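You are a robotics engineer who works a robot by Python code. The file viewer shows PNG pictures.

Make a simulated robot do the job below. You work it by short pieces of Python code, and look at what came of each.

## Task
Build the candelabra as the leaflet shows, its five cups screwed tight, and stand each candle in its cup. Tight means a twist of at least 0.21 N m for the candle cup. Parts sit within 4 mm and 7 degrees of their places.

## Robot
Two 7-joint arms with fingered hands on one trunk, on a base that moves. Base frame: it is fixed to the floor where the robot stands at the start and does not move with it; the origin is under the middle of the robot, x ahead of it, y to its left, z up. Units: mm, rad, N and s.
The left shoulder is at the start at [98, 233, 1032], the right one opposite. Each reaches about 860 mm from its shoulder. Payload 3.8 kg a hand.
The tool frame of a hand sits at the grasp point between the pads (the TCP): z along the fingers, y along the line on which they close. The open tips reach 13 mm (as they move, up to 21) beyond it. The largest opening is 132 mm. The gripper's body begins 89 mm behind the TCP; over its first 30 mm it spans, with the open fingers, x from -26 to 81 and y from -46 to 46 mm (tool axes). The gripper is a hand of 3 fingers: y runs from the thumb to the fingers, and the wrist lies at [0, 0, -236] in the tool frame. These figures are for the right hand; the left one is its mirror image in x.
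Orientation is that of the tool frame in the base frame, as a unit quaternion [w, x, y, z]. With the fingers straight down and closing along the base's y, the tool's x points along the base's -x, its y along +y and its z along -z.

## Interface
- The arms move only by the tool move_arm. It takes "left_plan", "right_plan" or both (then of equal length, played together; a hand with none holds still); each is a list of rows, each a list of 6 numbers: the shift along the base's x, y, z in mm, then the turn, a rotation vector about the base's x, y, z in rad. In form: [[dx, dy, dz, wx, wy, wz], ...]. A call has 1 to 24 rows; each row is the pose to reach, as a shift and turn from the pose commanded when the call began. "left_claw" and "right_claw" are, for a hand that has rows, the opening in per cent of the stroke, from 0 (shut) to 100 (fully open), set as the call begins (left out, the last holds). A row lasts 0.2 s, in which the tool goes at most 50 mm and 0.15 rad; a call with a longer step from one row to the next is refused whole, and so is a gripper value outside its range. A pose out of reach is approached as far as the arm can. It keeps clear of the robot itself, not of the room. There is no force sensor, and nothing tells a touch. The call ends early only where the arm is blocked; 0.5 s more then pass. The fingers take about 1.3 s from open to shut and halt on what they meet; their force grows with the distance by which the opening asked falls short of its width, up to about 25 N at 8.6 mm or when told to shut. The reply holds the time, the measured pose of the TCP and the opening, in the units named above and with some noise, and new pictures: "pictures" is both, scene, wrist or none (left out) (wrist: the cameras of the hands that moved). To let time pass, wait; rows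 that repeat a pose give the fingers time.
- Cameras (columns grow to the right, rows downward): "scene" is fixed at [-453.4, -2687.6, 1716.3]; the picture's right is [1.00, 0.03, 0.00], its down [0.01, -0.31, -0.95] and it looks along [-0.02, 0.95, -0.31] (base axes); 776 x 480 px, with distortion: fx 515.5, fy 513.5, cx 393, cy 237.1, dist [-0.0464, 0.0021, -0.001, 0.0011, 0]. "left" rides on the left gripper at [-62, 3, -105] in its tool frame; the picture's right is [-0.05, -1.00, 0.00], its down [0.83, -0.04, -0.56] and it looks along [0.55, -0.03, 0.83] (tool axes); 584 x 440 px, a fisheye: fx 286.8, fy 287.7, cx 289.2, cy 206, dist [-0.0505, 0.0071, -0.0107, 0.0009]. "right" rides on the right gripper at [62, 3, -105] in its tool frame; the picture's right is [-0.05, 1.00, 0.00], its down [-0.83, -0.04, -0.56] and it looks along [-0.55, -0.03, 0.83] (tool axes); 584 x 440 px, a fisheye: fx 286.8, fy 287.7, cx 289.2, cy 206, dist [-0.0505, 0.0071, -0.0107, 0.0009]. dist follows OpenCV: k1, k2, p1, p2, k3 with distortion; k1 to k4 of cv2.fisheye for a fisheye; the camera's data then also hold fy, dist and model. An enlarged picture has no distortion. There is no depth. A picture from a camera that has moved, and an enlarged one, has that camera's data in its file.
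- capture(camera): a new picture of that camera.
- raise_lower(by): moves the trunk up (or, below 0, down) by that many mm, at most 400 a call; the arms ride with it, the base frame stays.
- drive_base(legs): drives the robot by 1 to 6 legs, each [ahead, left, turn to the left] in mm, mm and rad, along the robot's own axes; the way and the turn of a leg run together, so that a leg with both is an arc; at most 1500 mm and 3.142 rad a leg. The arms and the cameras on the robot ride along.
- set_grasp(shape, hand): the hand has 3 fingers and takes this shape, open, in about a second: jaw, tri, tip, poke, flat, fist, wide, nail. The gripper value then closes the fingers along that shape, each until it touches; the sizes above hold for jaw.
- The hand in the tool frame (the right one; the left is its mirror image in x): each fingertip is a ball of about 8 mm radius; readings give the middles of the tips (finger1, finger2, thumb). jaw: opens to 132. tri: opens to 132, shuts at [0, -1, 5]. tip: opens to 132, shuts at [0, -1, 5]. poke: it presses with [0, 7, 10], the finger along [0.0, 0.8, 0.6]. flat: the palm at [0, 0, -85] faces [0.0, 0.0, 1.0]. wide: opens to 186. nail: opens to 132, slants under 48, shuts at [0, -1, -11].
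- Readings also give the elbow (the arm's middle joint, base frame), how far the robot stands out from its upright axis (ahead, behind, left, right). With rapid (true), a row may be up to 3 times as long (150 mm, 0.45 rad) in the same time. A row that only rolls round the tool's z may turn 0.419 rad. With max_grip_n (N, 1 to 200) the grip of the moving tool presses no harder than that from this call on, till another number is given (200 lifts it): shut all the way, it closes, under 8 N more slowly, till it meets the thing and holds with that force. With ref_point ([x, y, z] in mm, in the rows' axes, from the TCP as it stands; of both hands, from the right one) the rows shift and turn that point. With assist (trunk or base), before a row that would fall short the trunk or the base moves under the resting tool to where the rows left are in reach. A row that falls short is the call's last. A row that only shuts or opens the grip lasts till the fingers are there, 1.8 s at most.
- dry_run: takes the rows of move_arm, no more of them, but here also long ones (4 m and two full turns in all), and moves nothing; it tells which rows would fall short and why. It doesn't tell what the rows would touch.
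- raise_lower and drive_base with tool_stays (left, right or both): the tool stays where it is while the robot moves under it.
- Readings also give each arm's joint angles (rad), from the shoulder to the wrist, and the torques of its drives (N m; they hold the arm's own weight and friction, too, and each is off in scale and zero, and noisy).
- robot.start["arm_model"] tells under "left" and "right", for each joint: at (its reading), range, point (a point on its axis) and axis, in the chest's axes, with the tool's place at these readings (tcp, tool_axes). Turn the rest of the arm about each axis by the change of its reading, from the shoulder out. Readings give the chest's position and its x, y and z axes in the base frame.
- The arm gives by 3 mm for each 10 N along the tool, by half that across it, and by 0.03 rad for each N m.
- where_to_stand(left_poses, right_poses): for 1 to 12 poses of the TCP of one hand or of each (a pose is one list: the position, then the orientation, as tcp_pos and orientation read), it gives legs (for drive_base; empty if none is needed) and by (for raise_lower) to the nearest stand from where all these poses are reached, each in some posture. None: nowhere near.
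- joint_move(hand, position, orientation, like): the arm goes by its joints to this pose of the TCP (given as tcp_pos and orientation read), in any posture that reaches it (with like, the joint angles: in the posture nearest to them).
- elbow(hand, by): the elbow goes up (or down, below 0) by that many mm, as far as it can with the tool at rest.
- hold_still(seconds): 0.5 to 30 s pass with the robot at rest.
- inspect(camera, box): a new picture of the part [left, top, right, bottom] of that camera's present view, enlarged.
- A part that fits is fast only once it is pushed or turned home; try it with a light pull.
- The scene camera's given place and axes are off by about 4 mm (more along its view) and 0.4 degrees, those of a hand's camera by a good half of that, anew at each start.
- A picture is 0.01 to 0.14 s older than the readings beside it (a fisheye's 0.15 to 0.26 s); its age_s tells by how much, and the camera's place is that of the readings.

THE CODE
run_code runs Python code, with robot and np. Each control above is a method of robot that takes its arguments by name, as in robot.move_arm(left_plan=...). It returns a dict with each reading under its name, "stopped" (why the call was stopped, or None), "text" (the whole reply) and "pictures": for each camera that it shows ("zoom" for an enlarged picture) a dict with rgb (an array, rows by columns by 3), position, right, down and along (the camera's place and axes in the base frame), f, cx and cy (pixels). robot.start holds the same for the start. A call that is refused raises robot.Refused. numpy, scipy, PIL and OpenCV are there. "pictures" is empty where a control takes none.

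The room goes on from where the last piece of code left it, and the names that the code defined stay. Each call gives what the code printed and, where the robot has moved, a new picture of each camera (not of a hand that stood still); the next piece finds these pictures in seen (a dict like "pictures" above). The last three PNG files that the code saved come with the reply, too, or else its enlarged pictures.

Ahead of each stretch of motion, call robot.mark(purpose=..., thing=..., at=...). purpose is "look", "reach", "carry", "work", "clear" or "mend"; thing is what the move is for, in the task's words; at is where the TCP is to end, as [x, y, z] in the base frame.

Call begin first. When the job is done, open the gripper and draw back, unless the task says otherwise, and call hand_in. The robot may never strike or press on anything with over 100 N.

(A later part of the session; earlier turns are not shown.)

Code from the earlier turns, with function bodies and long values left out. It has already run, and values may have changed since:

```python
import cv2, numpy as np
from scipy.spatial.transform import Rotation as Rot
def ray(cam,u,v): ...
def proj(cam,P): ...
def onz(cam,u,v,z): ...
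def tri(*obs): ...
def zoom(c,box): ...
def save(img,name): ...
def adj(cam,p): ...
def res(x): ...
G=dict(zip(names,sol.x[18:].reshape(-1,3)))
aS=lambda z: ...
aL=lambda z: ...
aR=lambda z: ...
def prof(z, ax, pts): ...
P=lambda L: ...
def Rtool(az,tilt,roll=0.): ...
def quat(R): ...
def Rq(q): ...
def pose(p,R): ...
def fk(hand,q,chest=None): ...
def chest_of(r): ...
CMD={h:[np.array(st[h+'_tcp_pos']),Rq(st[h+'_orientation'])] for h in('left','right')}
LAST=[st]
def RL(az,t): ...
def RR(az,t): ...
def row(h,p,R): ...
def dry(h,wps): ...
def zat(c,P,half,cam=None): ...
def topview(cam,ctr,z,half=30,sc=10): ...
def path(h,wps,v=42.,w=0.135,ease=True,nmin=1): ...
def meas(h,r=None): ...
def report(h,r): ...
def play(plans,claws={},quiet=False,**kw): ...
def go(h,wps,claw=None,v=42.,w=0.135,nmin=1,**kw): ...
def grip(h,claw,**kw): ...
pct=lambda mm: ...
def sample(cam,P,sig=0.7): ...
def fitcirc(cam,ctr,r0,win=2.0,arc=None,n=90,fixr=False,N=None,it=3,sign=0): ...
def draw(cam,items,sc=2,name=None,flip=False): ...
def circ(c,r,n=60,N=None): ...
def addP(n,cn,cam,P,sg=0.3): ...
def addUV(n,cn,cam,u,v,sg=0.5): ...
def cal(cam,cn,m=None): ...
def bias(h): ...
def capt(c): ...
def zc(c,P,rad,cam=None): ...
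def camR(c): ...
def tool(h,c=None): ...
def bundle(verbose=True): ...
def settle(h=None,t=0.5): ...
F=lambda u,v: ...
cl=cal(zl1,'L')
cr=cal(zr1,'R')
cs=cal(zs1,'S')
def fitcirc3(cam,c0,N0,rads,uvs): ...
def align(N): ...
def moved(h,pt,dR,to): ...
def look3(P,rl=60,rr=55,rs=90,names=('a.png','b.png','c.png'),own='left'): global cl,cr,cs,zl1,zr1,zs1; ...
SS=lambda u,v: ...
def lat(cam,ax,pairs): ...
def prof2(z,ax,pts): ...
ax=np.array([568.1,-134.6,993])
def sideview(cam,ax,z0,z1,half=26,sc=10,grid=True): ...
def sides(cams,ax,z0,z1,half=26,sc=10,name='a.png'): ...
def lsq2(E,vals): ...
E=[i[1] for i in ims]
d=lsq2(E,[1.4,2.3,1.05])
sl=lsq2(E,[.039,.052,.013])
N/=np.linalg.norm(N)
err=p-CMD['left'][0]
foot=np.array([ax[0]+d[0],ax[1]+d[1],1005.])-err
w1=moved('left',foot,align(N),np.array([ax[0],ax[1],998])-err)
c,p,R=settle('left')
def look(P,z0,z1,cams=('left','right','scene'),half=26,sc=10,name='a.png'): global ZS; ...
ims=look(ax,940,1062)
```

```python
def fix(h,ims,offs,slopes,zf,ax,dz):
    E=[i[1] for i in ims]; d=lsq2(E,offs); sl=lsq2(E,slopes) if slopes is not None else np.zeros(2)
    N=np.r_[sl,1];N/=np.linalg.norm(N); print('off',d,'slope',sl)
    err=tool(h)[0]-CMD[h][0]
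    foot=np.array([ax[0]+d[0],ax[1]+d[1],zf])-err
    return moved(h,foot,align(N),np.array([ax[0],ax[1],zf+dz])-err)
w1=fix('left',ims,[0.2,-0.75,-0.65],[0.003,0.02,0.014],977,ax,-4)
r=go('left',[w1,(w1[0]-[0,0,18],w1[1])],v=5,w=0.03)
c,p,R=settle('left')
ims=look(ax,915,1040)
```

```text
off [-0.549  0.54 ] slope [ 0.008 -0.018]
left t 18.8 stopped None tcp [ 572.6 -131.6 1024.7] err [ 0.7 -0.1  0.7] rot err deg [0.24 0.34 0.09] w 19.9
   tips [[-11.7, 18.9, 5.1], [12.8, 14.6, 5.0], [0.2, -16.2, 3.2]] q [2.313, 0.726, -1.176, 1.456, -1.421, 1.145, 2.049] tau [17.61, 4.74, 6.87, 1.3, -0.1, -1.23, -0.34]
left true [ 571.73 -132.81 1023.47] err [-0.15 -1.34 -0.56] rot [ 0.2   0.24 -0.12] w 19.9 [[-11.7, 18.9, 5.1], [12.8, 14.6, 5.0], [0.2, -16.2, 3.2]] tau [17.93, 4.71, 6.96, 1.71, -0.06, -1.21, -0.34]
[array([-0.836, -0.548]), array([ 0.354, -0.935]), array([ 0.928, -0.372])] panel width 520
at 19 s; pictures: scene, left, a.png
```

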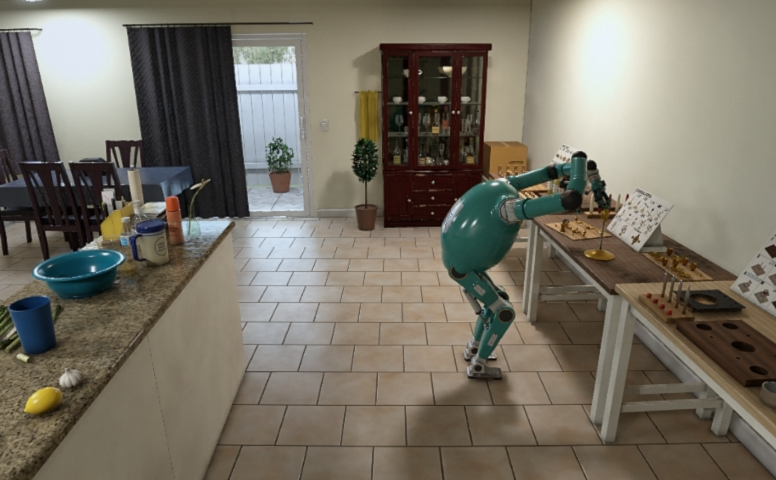

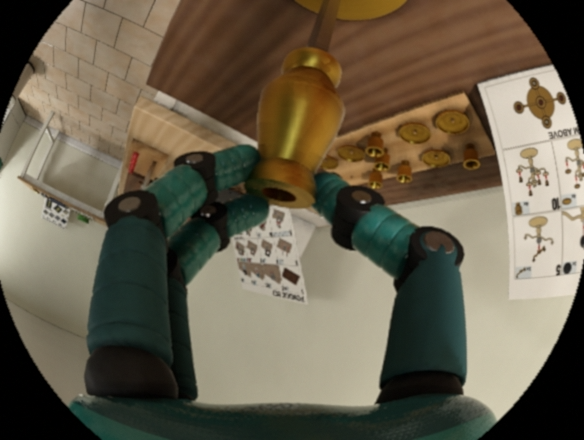

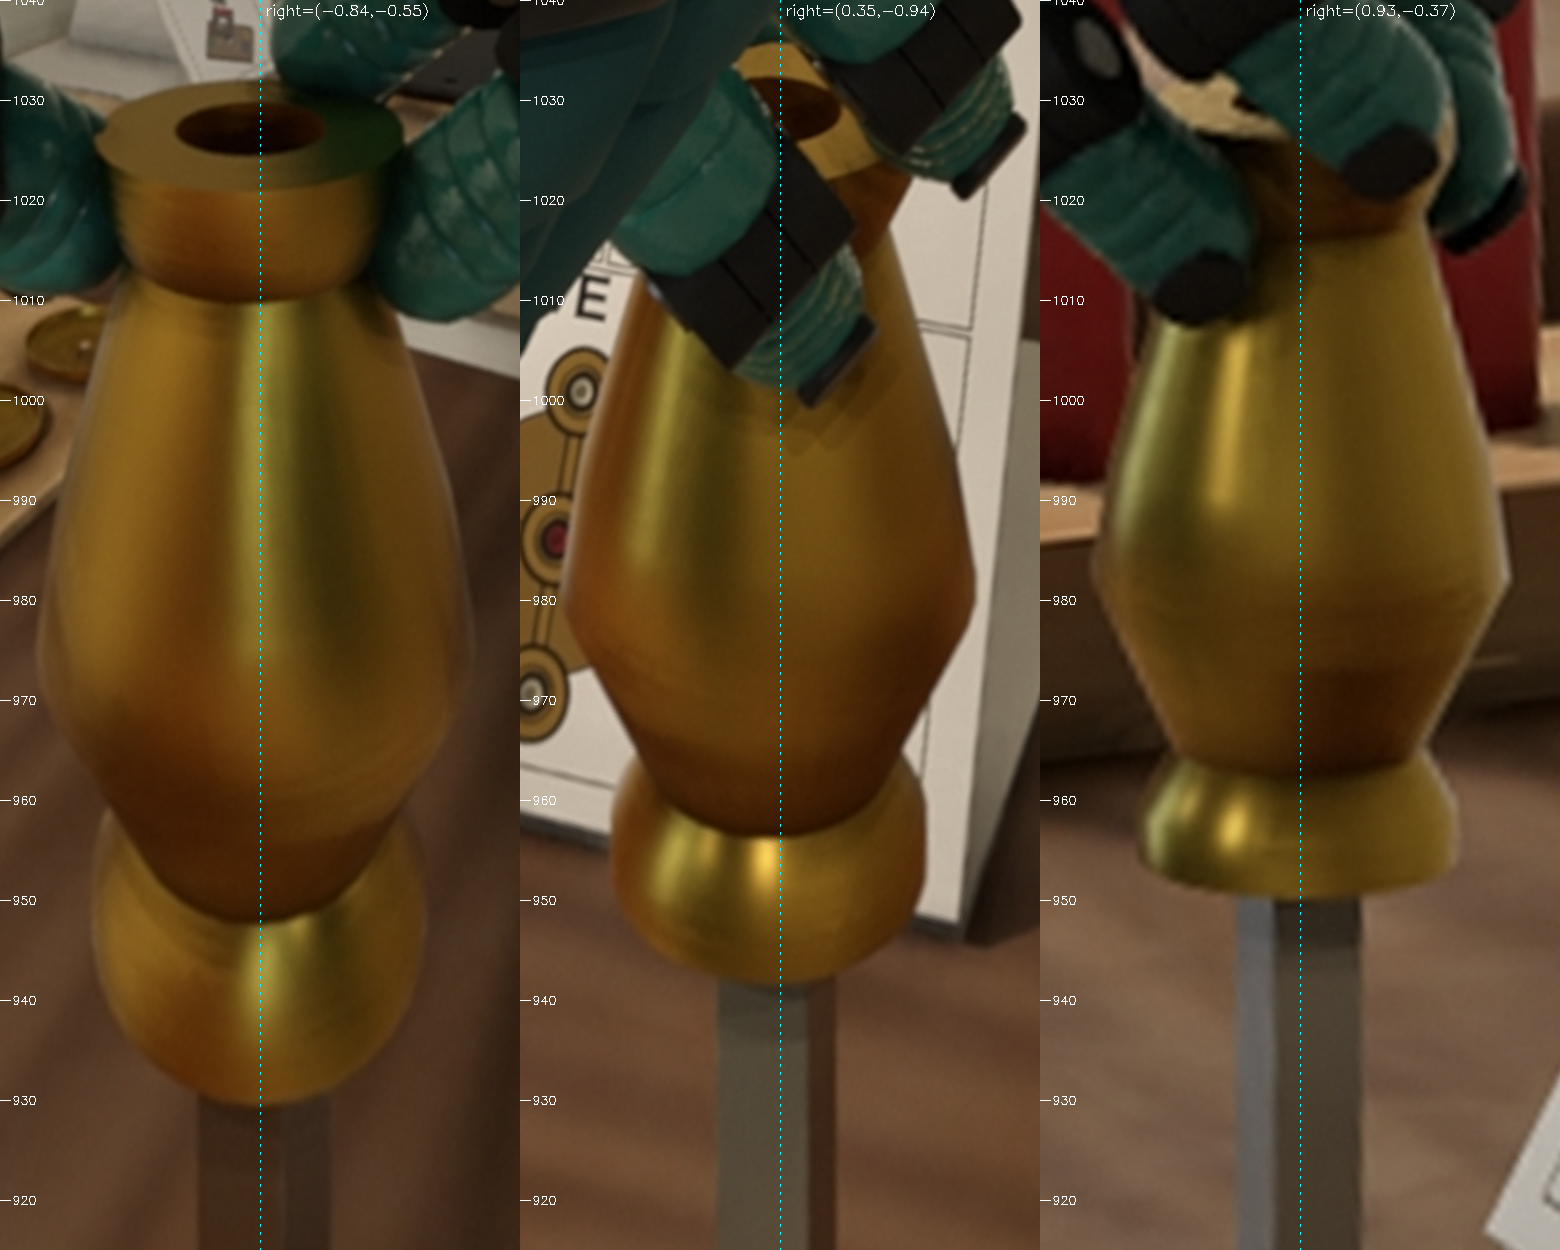

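```python
p0,R0_=CMD['left']
r=go('left',[(p0+[-0.3,-1.0,-12],R0_),(p0+[-0.3,-1.0,-150],R0_)],v=16)
c,p,R=settle('left')
ims=look(ax,770,900)
```

```text
left t 22.0 stopped None tcp [ 572.2 -132.   875.8] err [0.6 0.5 1.8] rot err deg [-0.01  0.06  0.09] w 18.8
   tips [[-11.7, 18.9, 5.1], [12.8, 14.6, 5.0], [0.4, -16.4, 3.9]] q [2.108, 0.73, -1.333, 1.616, -1.649, 0.888, 2.155] tau [17.98, 3.97, 7.67, 2.45, 0.01, -1.15, -0.41]
left true [ 572.04 -133.4   875.71] err [ 0.46 -0.92  1.68] rot [-0.1  -0.08 -0.08] w 18.8 [[-11.7, 18.9, 5.1], [12.8, 14.6, 5.0], [0.4, -16.4, 3.9]] tau [18.04, 4.3, 7.42, 2.68, 0.07, -1.11, -0.33]
[array([-0.835, -0.55 ]), array([ 0.354, -0.935]), array([ 0.928, -0.372])] panel width 520
at 22 s; pictures: scene, left, a.png
```

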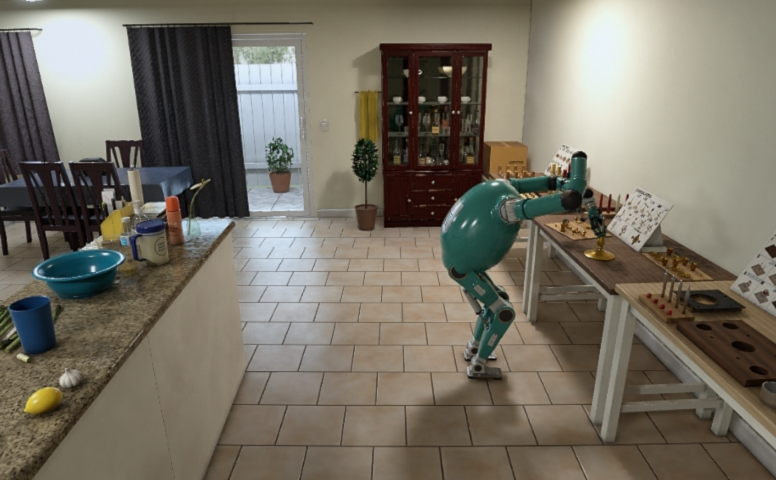

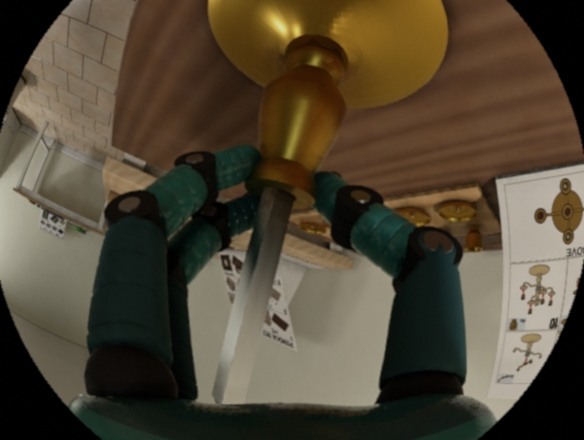

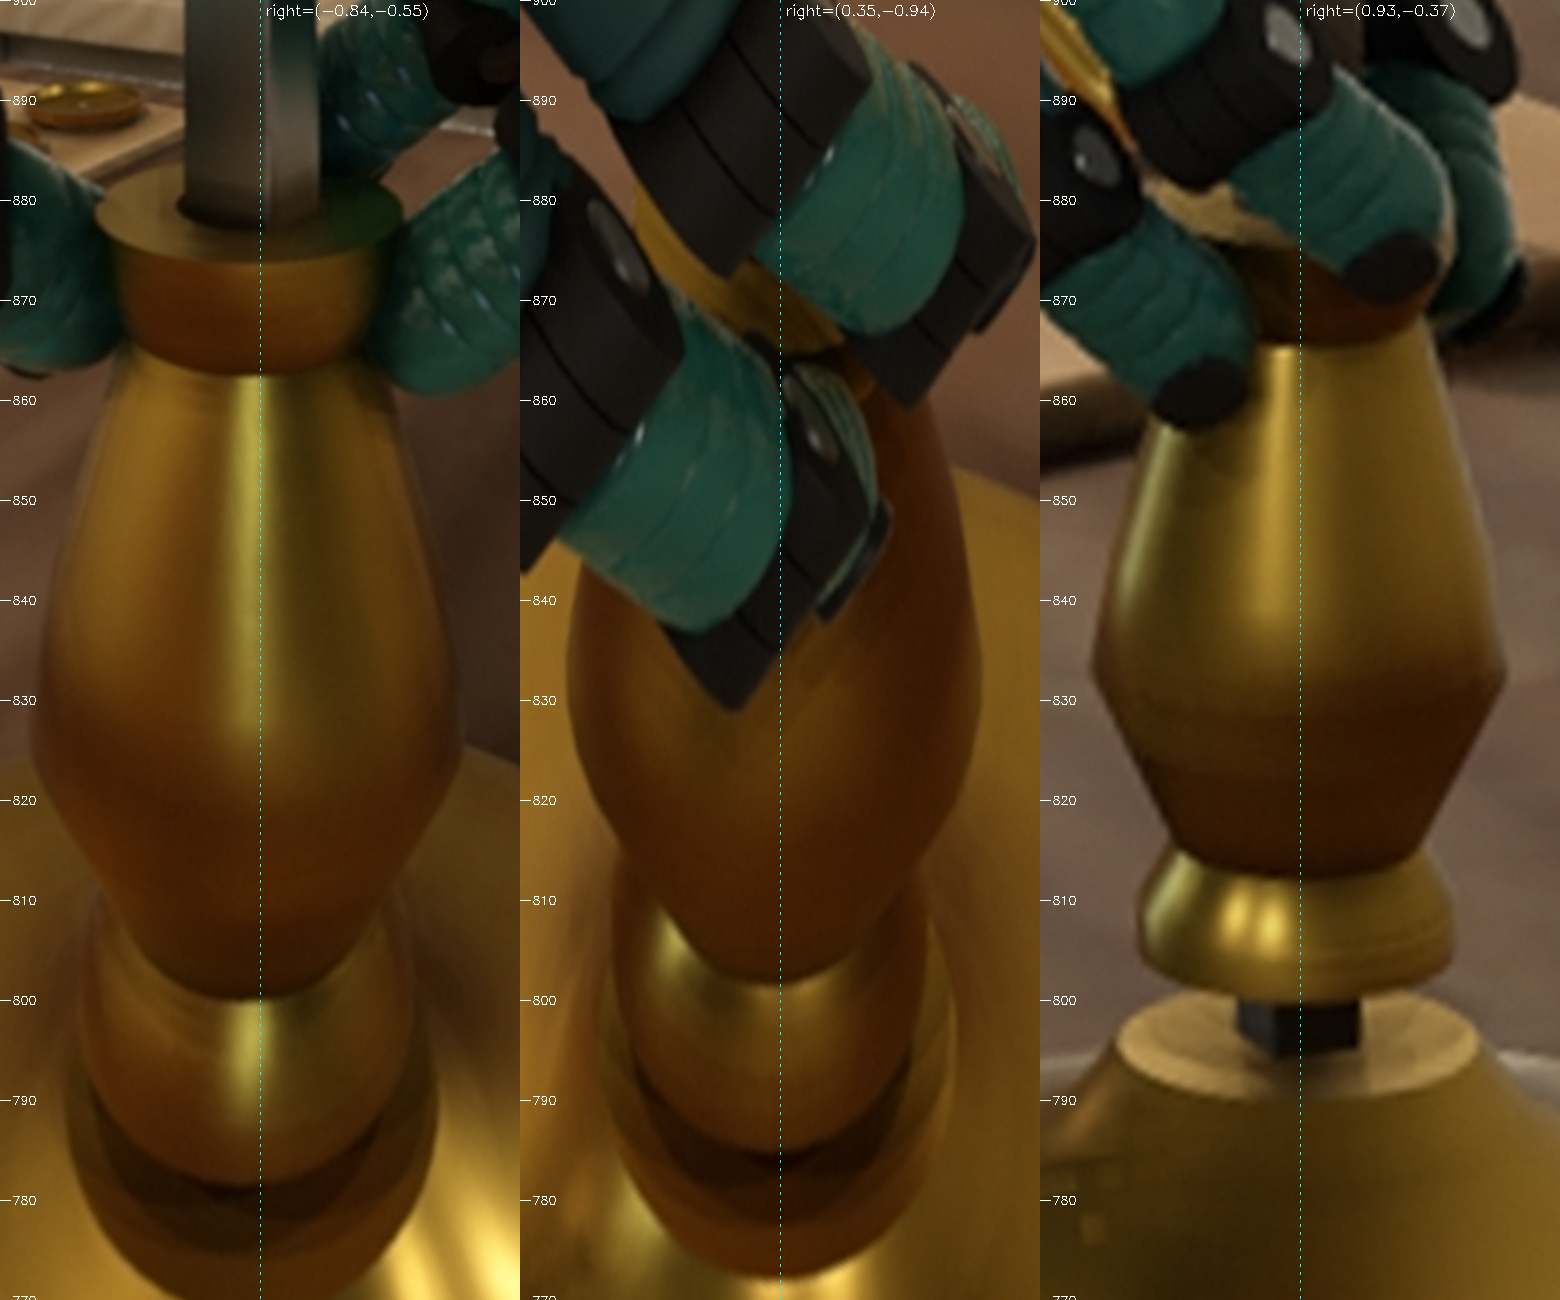

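```python
p0,R0_=CMD['left']
r=go('left',[(p0+[0,0,-9.5],R0_)],v=6)
robot.mark(purpose='clear',thing='vase-shaped stem piece',at=(p0-R0_[:,2]*90).tolist())
r=grip('left',pct(54))
d=G['lstudR']-G['lstudL']; azL=np.degrees(np.arctan2(d[1],d[0])); print(azL,np.linalg.norm(d)/2)
H=G['lhub']
for t in(8,10,12,14):
    print(t,dry('left',[(CMD['left'][0]-R0_[:,2]*100,R0_),([H[0],H[1],850],RL(azL,t)),([H[0],H[1],783],RL(azL,t)),([H[0],H[1],900],RL(azL,t)),([568,-134,1020],RL(-88.3,t)),([568,-134,885],RL(-88.3,22))]).split('\n')[0])
```

```text
left t 23.3 stopped None tcp [ 570.  -133.1  867.8] err [-1.6 -0.6  3.3] rot err deg [-0.06 -0.04  0.12] w 18.5
   tips [[-11.7, 18.9, 5.1], [12.3, 14.4, 3.6], [-0.1, -16.8, 3.9]] q [2.094, 0.726, -1.34, 1.623, -1.67, 0.876, 2.164] tau [16.6, 4.14, 6.5, 3.72, 0.24, -1.03, -0.32]
left t 24.6 stopped None tcp [ 570.  -132.6  866.3] err [-1.6 -0.1  1.8] rot err deg [ 0.02  0.03 -0.01] w 53.8
   tips [[-11.9, 35.7, 4.7], [12.2, 34.5, 5.1], [0.0, -34.5, 3.6]] q [2.094, 0.724, -1.34, 1.62, -1.669, 0.876, 2.162] tau [16.5, 3.77, 6.31, 2.73, 0.1, -0.89, -0.3]
-73.42076543664308 130.20272552686302
8 every row is in reach
10 every row is in reach
12 every row is in reach
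14 every row is in reach
at 25 s; pictures: scene, left
```

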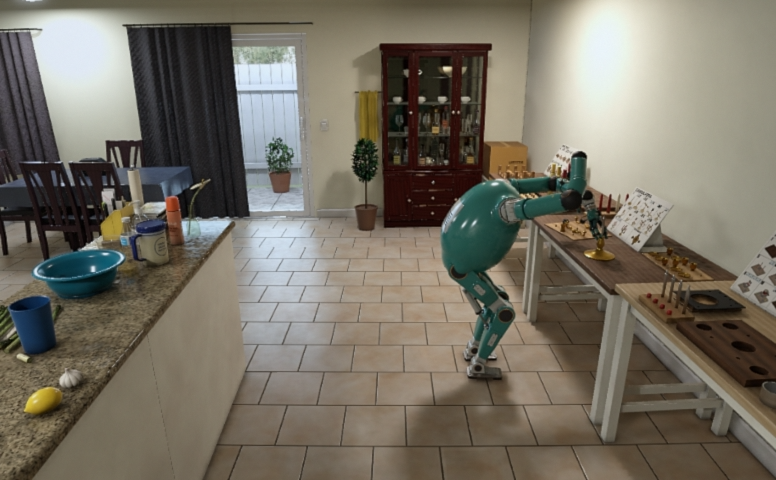

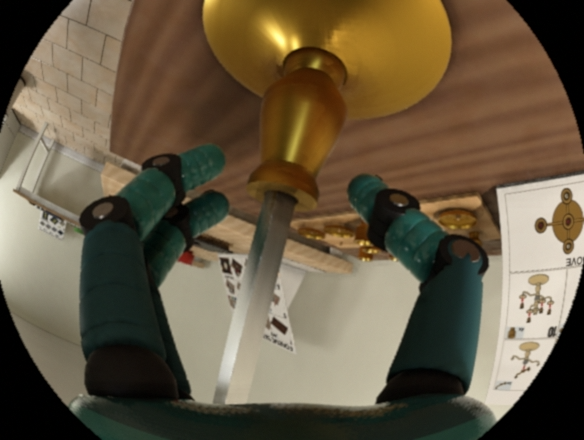

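```python
p0,R0_=CMD['left']
back=-R0_[:,2].copy(); hb=back.copy();hb[2]=0;hb/=np.linalg.norm(hb)
Ra=RL(azL,10)
tgt=np.array([H[0],H[1],779.])-Ra@np.array([0,1.3,5])
BL=np.array([0,1.2,1.0])
robot.mark(purpose='reach',thing='long arm',at=tgt.tolist())
r=go('left',[(p0+hb*45+[0,0,25],R0_),([590,130,915],RL(-65,20)),(tgt-BL+[-4,-12,70],Ra),(tgt-BL+[0,0,22],Ra)],claw=pct(54))
c,p,R=settle('left')
z=zc('left',H,35,c); cz=cal(z,'L')
cc,rr,e,_=fitcirc(cz,H,15.9,2.5); print(cc,rr,e,H)
tv=topview(cz,H,H[2],30,10)
save(np.hstack([cv2.resize(z['rgb'][::-1,::-1],(600,600)),tv]),'a.png')
```

```text
left t 28.0 stopped None tcp [664.5 324.6 803.7] err [-0.7  1.3 -1.2] rot err deg [-0.23 -0.13  0.08] w 54.2
   tips [[-11.9, 35.7, 4.7], [12.2, 34.5, 5.1], [1.1, -35.8, 3.7]] q [1.909, 1.162, -1.297, 1.033, -1.347, 1.445, 0.586] tau [16.09, 6.49, 4.74, 3.13, 0.27, -0.49, -0.29]
left true [664.52 324.8  805.22] err [-0.7  1.5  0.3] rot [-0.24 -0.17  0.15] w 54.2 [[-11.9, 35.7, 4.7], [12.2, 34.5, 5.1], [1.1, -35.8, 3.7]] tau [16.12, 6.66, 4.54, 2.77, 0.33, -0.39, -0.31]
[664.372 319.751 784.965] 16.153033777584284 0.09983188190693859 [664.219 323.29  784.965]
at 28 s; pictures: scene, left, a.png
```

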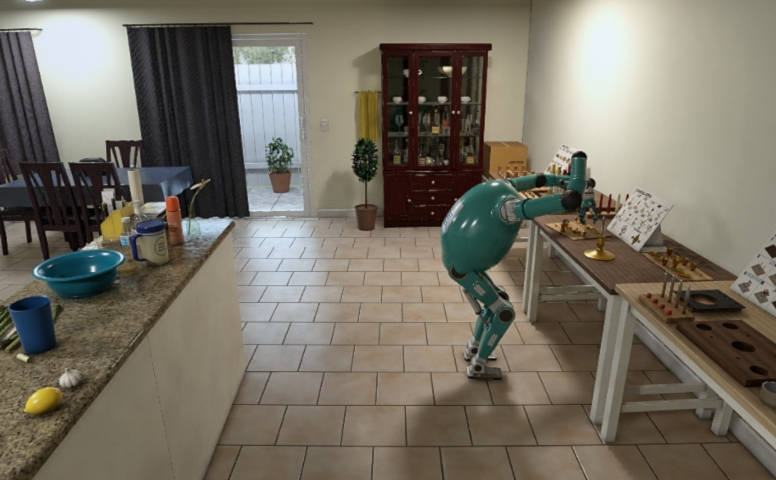

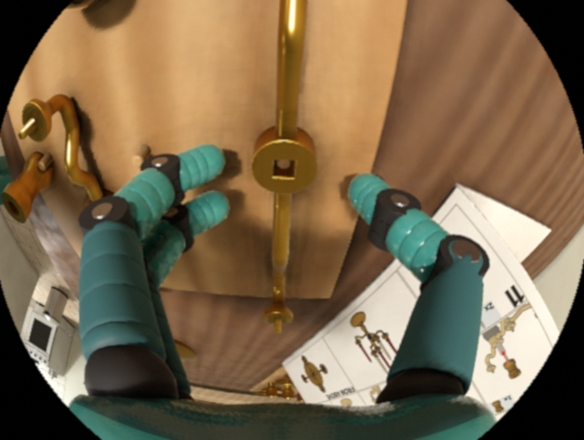

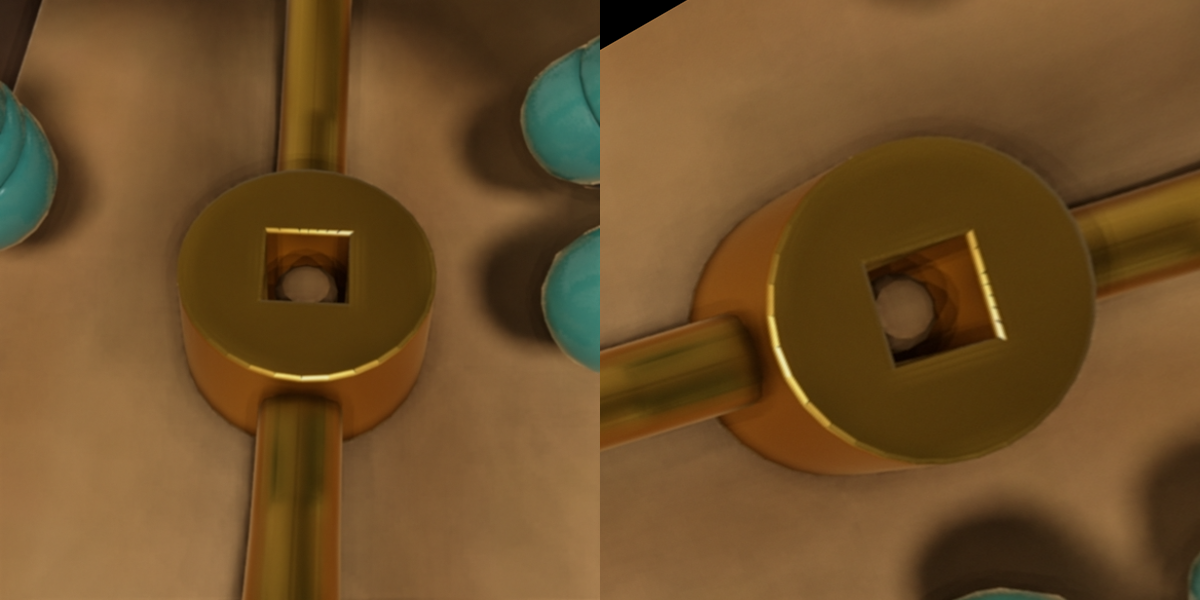

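```python
addP('lhub','L',z,fitcirc(z,H-[0,3,0],16,2)[0],0.2)
o=cz['position']; Hn=o+(cc-o)*16.0/rr; print(Hn)
tgt=Hn+[0,0,-6.3]-Ra@np.array([0,1.3,5]); mv=tgt-p; print(mv)
r=go('left',[(CMD['left'][0]+mv,Ra)],v=12)
r=grip('left',0,max_grip_n=25)
robot.mark(purpose='carry',thing='long arm',at=[568,-134,886])
r=go('left',[(CMD['left'][0]+[0,0,22],Ra)],v=10)
c,p,R=settle('left')
z=zc('left',Hn+[0,0,22],45,c); cz=cal(z,'L')
save(cv2.resize(z['rgb'][::-1,::-1],None,fx=2,fy=2,interpolation=cv2.INTER_CUBIC),'a.png')
zs=zc('scene',Hn+[0,0,30],100); save(cv2.resize(zs['rgb'],None,fx=1.5,fy=1.5,interpolation=cv2.INTER_CUBIC),'b.png')
```

```text
[664.129 320.514 786.037]
[  0.61   -3.08  -20.559]
left t 29.4 stopped None tcp [664.3 321.7 785. ] err [-1.5  1.5  0.6] rot err deg [-0.24 -0.12  0.17] w 54.2
   tips [[-11.9, 35.7, 4.7], [12.2, 34.5, 5.1], [1.1, -35.8, 3.7]] q [1.881, 1.147, -1.3, 1.03, -1.353, 1.41, 0.588] tau [15.55, 6.48, 4.54, 2.61, 0.29, -0.48, -0.39]
left t 31.1 stopped None tcp [664.3 321.5 785.2] err [-1.5  1.3  0.8] rot err deg [-0.21 -0.27  0.25] w 25.0
   tips [[-11.3, 22.4, 5.2], [11.8, 20.1, 6.8], [0.1, -20.8, 4.1]] q [1.881, 1.147, -1.3, 1.03, -1.353, 1.41, 0.588] tau [15.56, 6.25, 4.54, 2.77, 0.26, -0.42, -0.35]
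left t 32.6 stopped None tcp [667.  320.6 809.2] err [1.2 0.4 2.8] rot err deg [-0.24 -0.12  0.17] w 24.6
   tips [[-11.7, 21.5, 4.9], [11.8, 18.9, 5.5], [-0.7, -19.1, 3.0]] q [1.915, 1.147, -1.299, 1.018, -1.349, 1.452, 0.59] tau [18.13, 6.46, 5.29, 2.31, 0.47, -0.39, -0.38]
left true [665.37 321.16 806.89] err [-0.45  0.95  0.53] rot [-0.1  -0.08 -0.01] w 24.6 [[-11.7, 21.5, 4.9], [11.8, 18.9, 5.5], [-0.7, -19.1, 3.0]] tau [17.36, 6.38, 5.63, 2.81, 0.46, -0.59, -0.35]
at 33 s; pictures: scene, left, a.png, b.png
```

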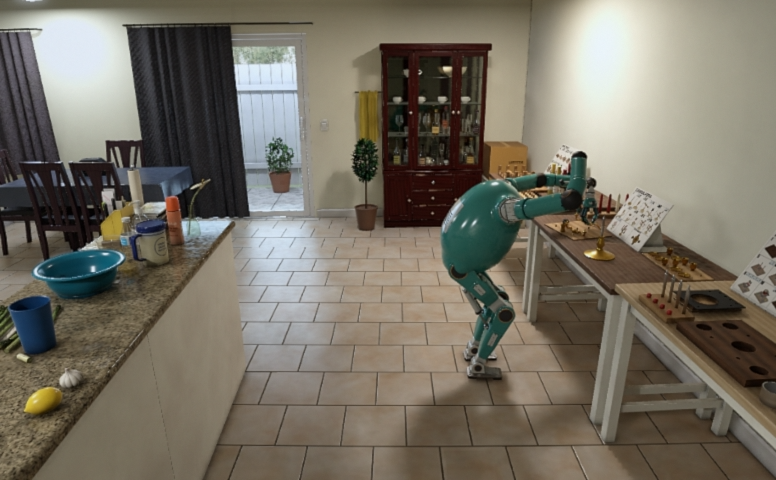

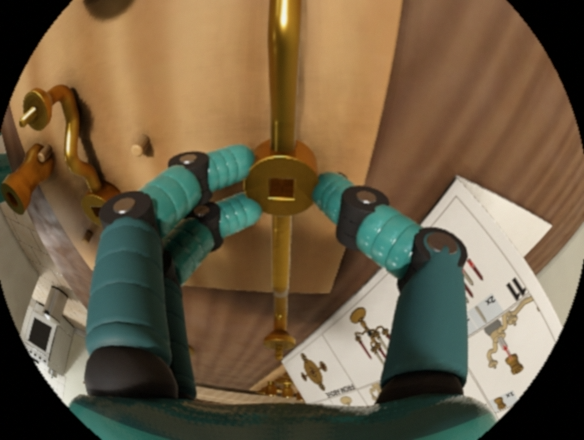

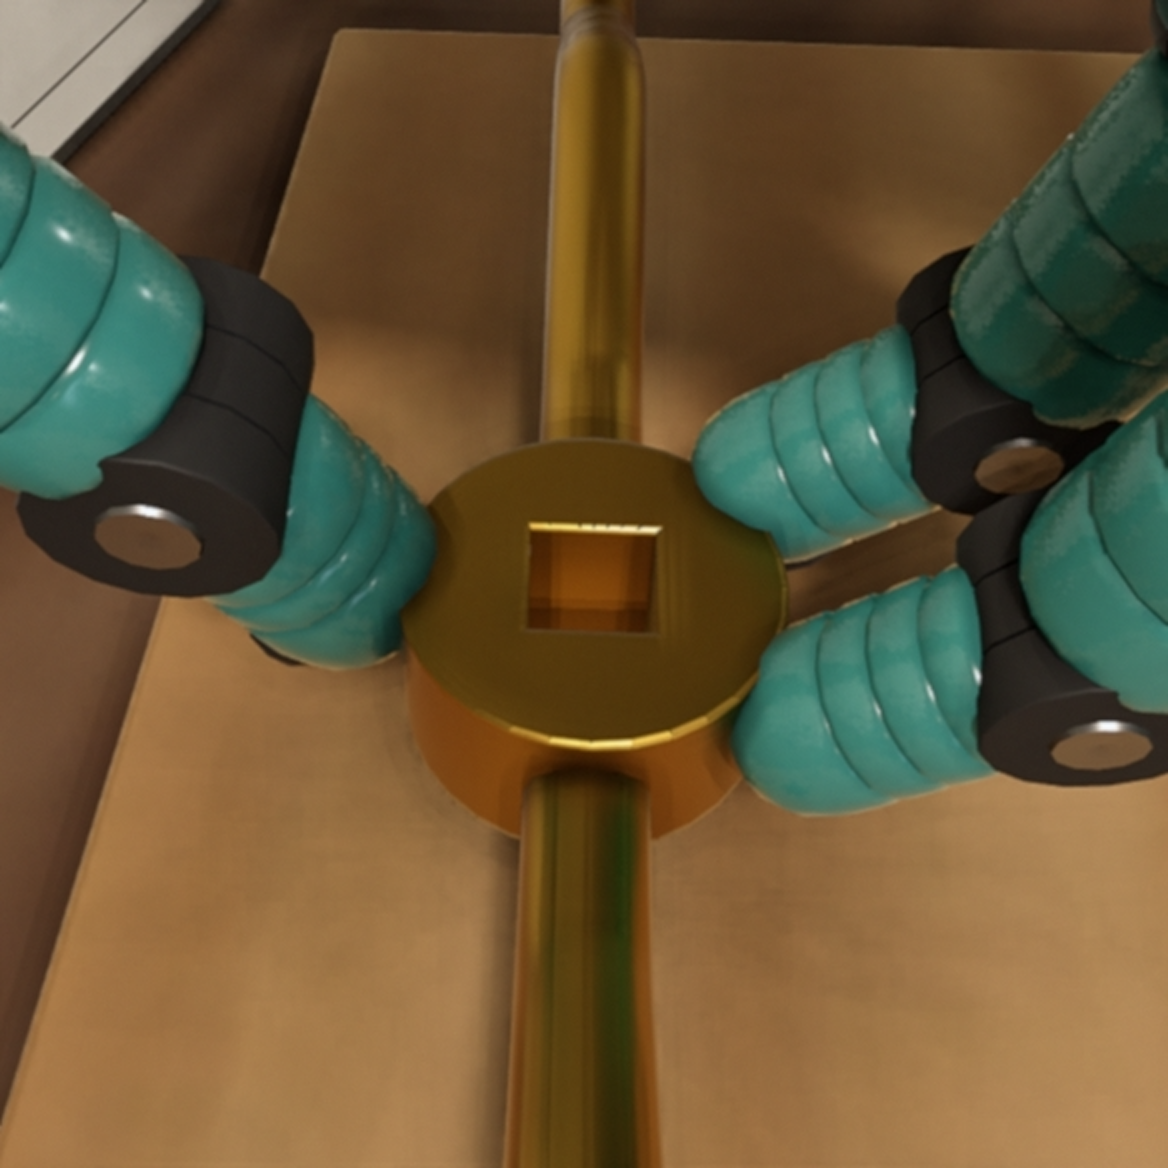

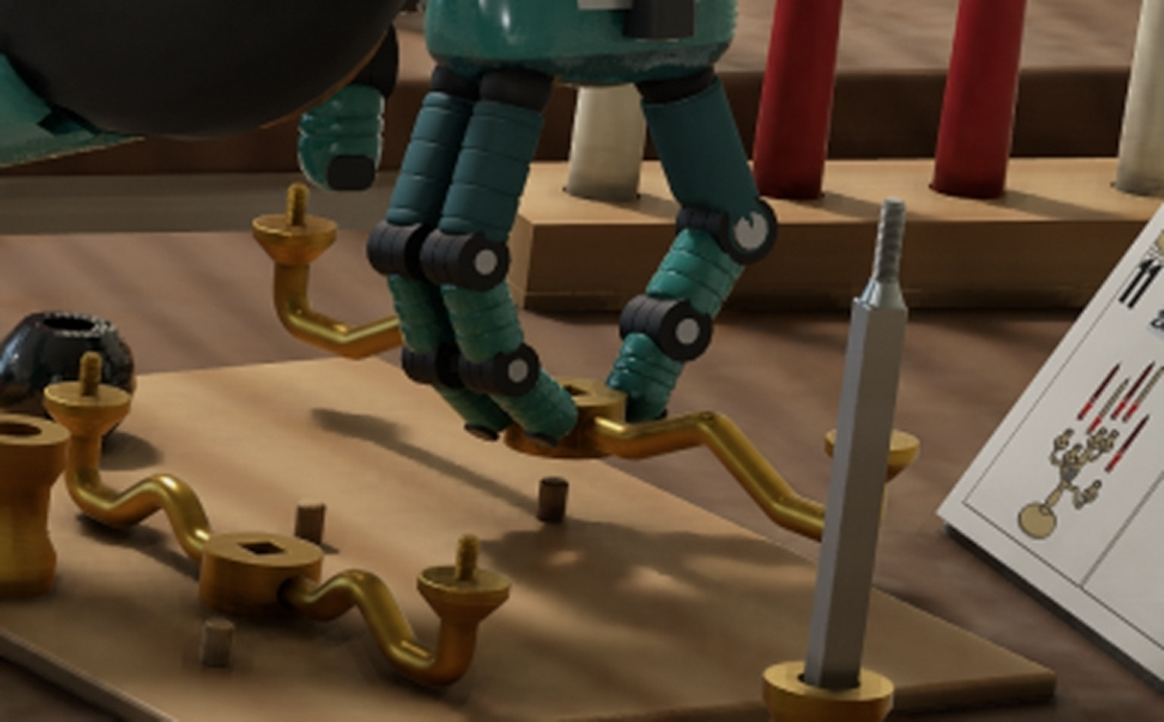

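```python
outer=[F(*a) for a in[(590,438),(520,448),(470,472),(440,500),(660,448),(788,600),(781,560),(403,620),(425,670),(470,715),(530,741),(600,750),(670,738),(720,708)]]
ct,N,e=fitcirc3(cz,Hn+[0,0,22],np.array([0,0,1.]),[16.0],[outer]);print(ct,N,e,'in tool',R.T@(ct-p))
for t in LAST[0]['left_fingertips']:
    q=p+R@np.array(t)-ct; print('tip: below top',-(q@N).round(1),'radial',np.linalg.norm(q-N*(q@N)).round(1))
cs=cal(zs,'S')
print(prof2(cs,np.array([627.1,446,0]),[SS(297,187)]), G['lstudL'])
print(prof2(cs,np.array([701.4,196,0]),[SS(919,448)]), prof2(cs,np.array([627.1,446,0]),[SS(337,232)]))
print(prof2(cs,ct,[SS(503,441),SS(626,395),SS(570,458)]))
# where do the fingertip balls appear?
it=[(circ(p+R@np.array(t),8,40,(p+R@np.array(t)-cz['position'])),(255,0,0)) for t in LAST[0]['left_fingertips']]
draw(cz,it+[(circ(ct,16,60,N),(0,255,0))],name='a.png',flip=True)
```

```text
[662.616 321.011 807.214] [0.004 0.072 0.997] 0.10183887901638836 in tool [-0.576  2.686 -0.433]
tip: below top 7.0 radial 21.4
tip: below top 5.0 radial 20.7
tip: below top 2.9 radial 21.9
[(3.4926526476973607, 833.3470758307153)] [627.06  448.009 815.771]
[(-13.815366420766912, 831.2362141795152)] [(-9.15926383964615, 820.6063946844699)]
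[(13.924391733478945, 791.421930707045), (-17.51538127017653, 808.7740143190443), (-4.639667210959667, 788.3338108367274)]
at 33 s; pictures: a.png
```

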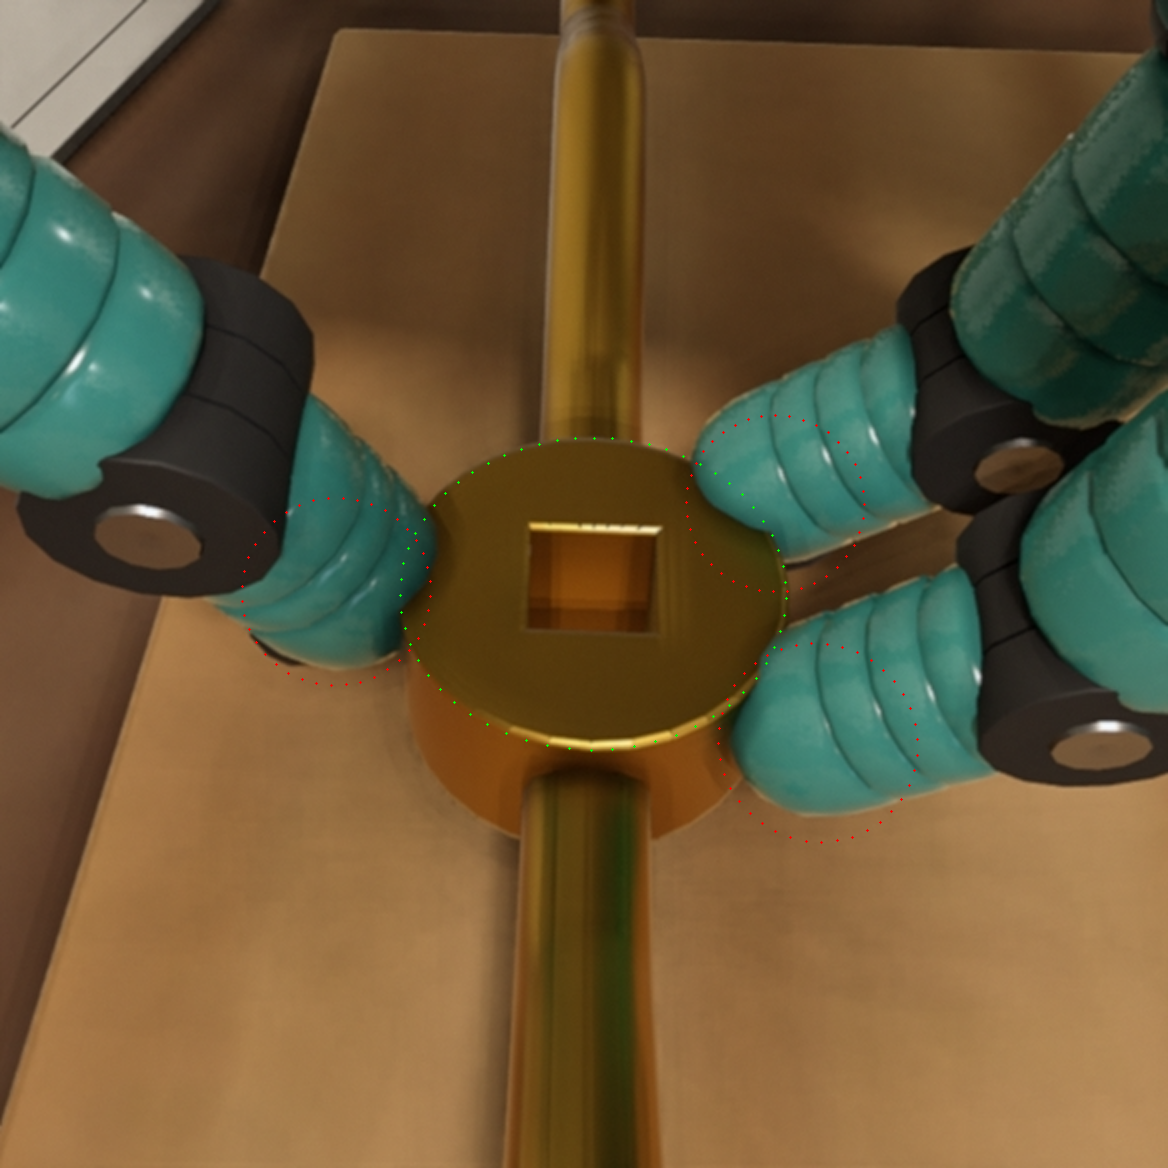

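```python
N=np.array([-0.01,0.048,1]);N/=np.linalg.norm(N)
err=p-CMD['left'][0]
hubb=ct-16.5*N-err
dR=Rot.from_euler('z',-88.3-azL,degrees=True).as_matrix()@align(N)
fin=moved('left',hubb,dR,np.array([ax[0],ax[1],1003.])-np.array([0,-0.3,1.0]))
print(fin[0],dry('left',[fin]))
p0,R0_=CMD['left']
r=go('left',[(p0+[-5,-15,60],R0_),([600,90,1028],fin[1]),(fin[0]+[0,40,8],fin[1]),fin],v=36)
c,p,R=settle('left')
ims=look(ax,950,1040,half=26)
```

```text
[ 570.805 -134.847 1018.157] every row is in reach
left fingertips at the last pose, as now bent (base frame): [[548.0, -124.0, 1013.0], [552.0, -148.0, 1016.0], [590.0, -134.0, 1017.0]]
left t 36.8 stopped None tcp [ 569.5 -133.1 1019. ] err [-1.3  1.7  0.8] rot err deg [-0.1   0.19  0.18] w 24.6
   tips [[-12.4, 20.4, 5.2], [12.0, 17.9, 4.8], [-0.7, -19.1, 3.0]] q [2.552, 0.195, -1.29, 0.469, -1.283, 1.784, 0.927] tau [18.74, 8.4, 2.34, 2.28, 0.26, -0.57, -0.27]
left true [ 568.87 -132.5  1017.7 ] err [-1.93  2.34 -0.46] rot [-0.09  0.07 -0.08] w 23.8 [[-12.4, 20.4, 5.2], [12.0, 17.9, 4.8], [-0.7, -19.1, 3.0]] tau [18.49, 8.4, 2.27, 2.42, 0.32, -0.56, -0.28]
[array([-0.998, -0.057]), array([ 0.354, -0.935]), array([ 0.928, -0.372])] panel width 520
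at 37 s; pictures: scene, left, a.png
```

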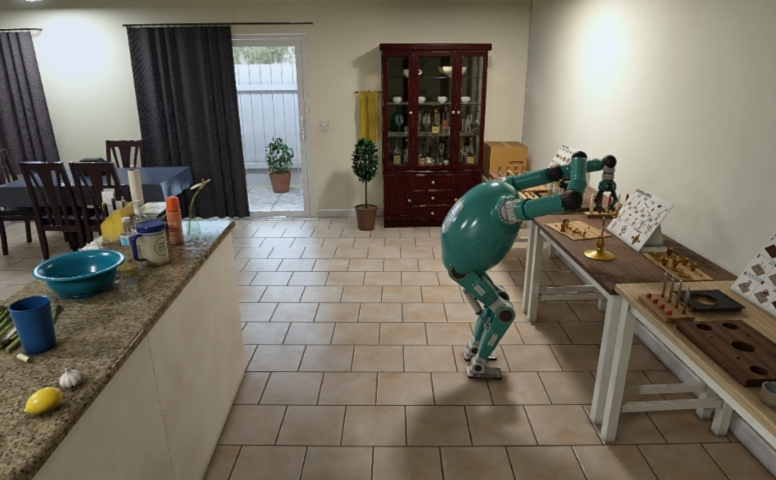

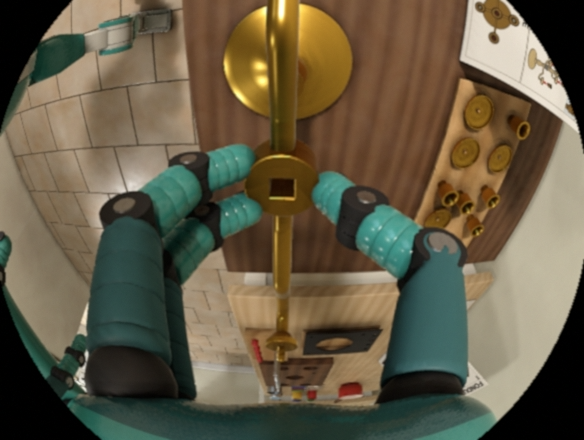

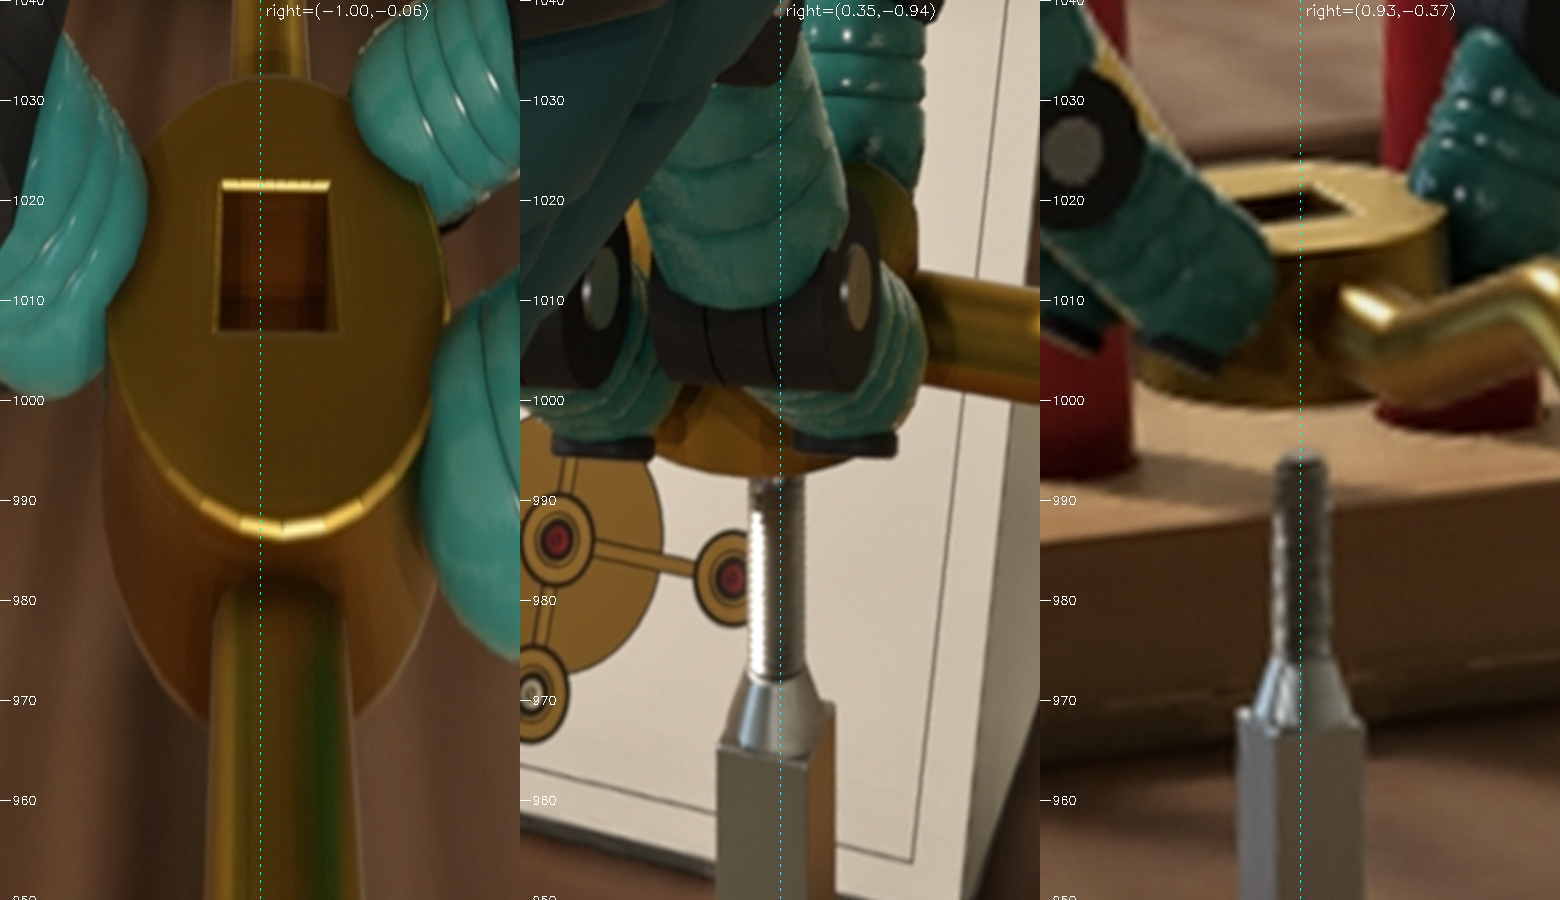

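```python
zr=zc('right',[572,-264,1045],25); zs=zc('scene',[568,-134,1030],100); zl_=zc('left',[572,-264,1045],25)
cr=cal(zr,'R');cs=cal(zs,'S');cl=cal(zl_,'L')
save(np.hstack([zr['rgb'],zl_['rgb']]),'a.png'); save(cv2.resize(zs['rgb'],None,fx=1.5,fy=1.5,interpolation=cv2.INTER_CUBIC),'b.png')
```

```text
at 37 s; pictures: a.png, b.png
```

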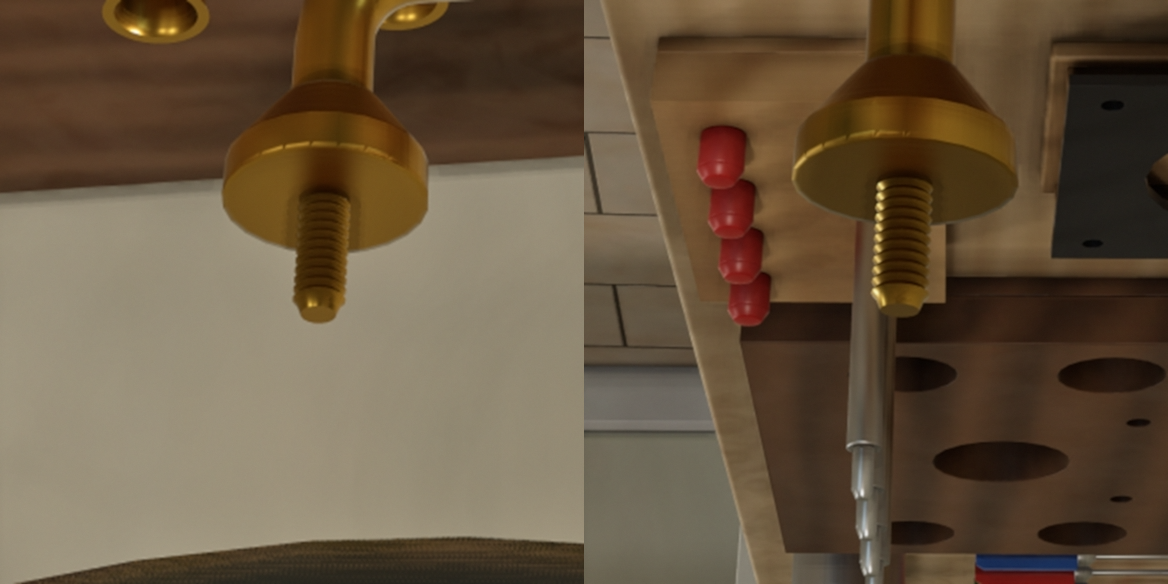

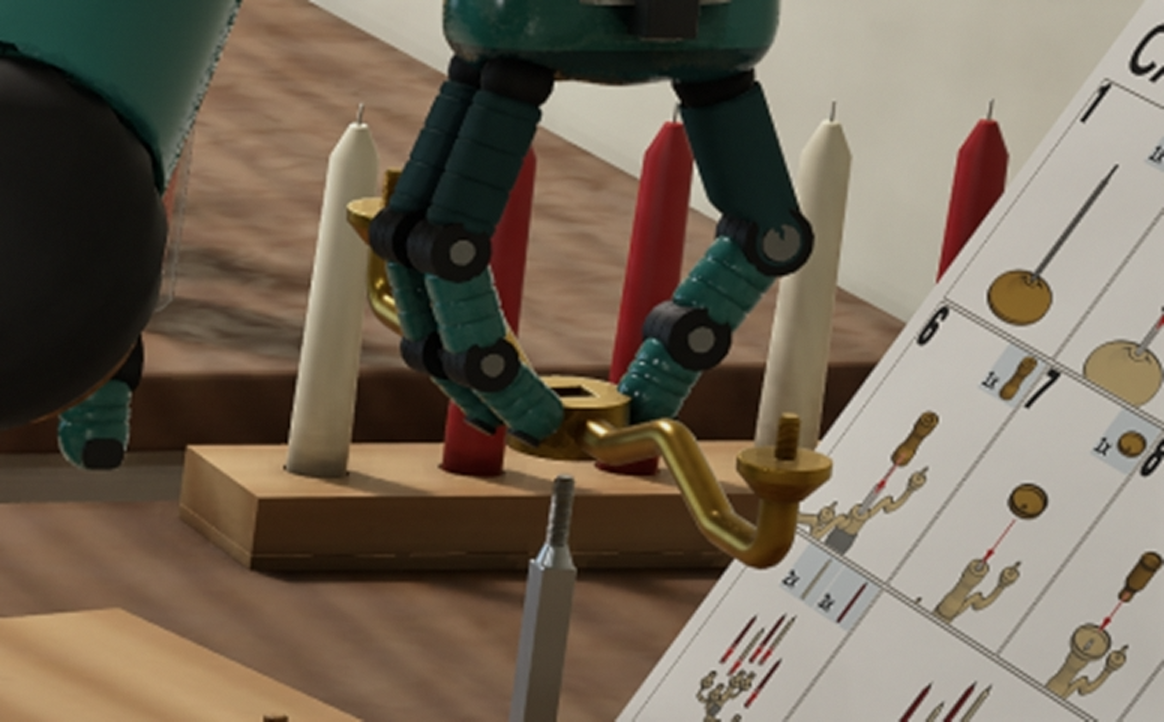

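```python
e1=tri((cr,318,315),(cs,*SS(789,415)),(cl,898-584,310)); print(e1)
print(prof2(cs,np.array([563.5,-3,0]),[SS(392,172)]))
hub=np.array([ax[0]-0.85,ax[1]+1.66]); d=e1[0][:2]-hub; print(np.degrees(np.arctan2(d[1],d[0])),np.linalg.norm(d))
print(prof2(cs,np.r_[hub,0],[SS(570,389)]))
o=[(224,190),(428,195),(326,143),(260,240),(390,243),(270,151),(385,155)]
print(fitcirc3(cr,e1[0]-[0,0,12],np.array([0,0,1.]),[12.0],[o]))
```

```text
(array([ 574.271, -262.7  , 1048.772]), [0.6, 0.9, 0.9])
[(5.1948140137788394, 1050.4971347001383)]
-86.90295281460484 129.94930375884024
[(0.26926694553602826, 1019.6422594466865)]
(array([ 579.013, -262.432, 1034.547]), array([-0.042,  0.001,  0.999]), np.float64(0.03477002507718322))
at 37 s; pictures: none, as the robot has not moved
```

```python
err=tool('left')[0]-CMD['left'][0]
w1=moved('left',np.r_[hub,1003.]-err,Rot.from_euler('z',-1.4,degrees=True).as_matrix(),np.array([ax[0],ax[1],998.])-err)
r=go('left',[w1,(w1[0]-[0,0,23],w1[1])],v=7,w=0.03)
c,p,R=settle('left')
ims=look(ax,940,1015,half=26)
save(topview(ZS[0],ax,992,20,20),'b.png')
```

```text
left t 38.9 stopped None tcp [ 571.2 -136.9  991.4] err [-0.5 -0.4  1.2] rot err deg [-0.09  0.1   0.2 ] w 23.9
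   tips [[-12.4, 20.4, 5.2], [12.0, 17.9, 4.8], [-0.7, -19.1, 3.0]] q [2.501, 0.225, -1.295, 0.569, -1.292, 1.731, 0.949] tau [18.76, 7.07, 2.73, 1.84, 0.27, -0.48, -0.37]
left true [ 570.94 -136.55  989.32] err [-0.73 -0.01 -0.84] rot [-0.18  0.19  0.21] w 23.9 [[-12.4, 20.4, 5.2], [12.0, 17.9, 4.8], [-0.7, -19.1, 3.0]] tau [18.98, 7.0, 2.73, 2.15, 0.34, -0.48, -0.29]
[array([-1.  , -0.01]), array([ 0.354, -0.935]), array([ 0.928, -0.372])] panel width 520
at 39 s; pictures: scene, left, a.png, b.png
```

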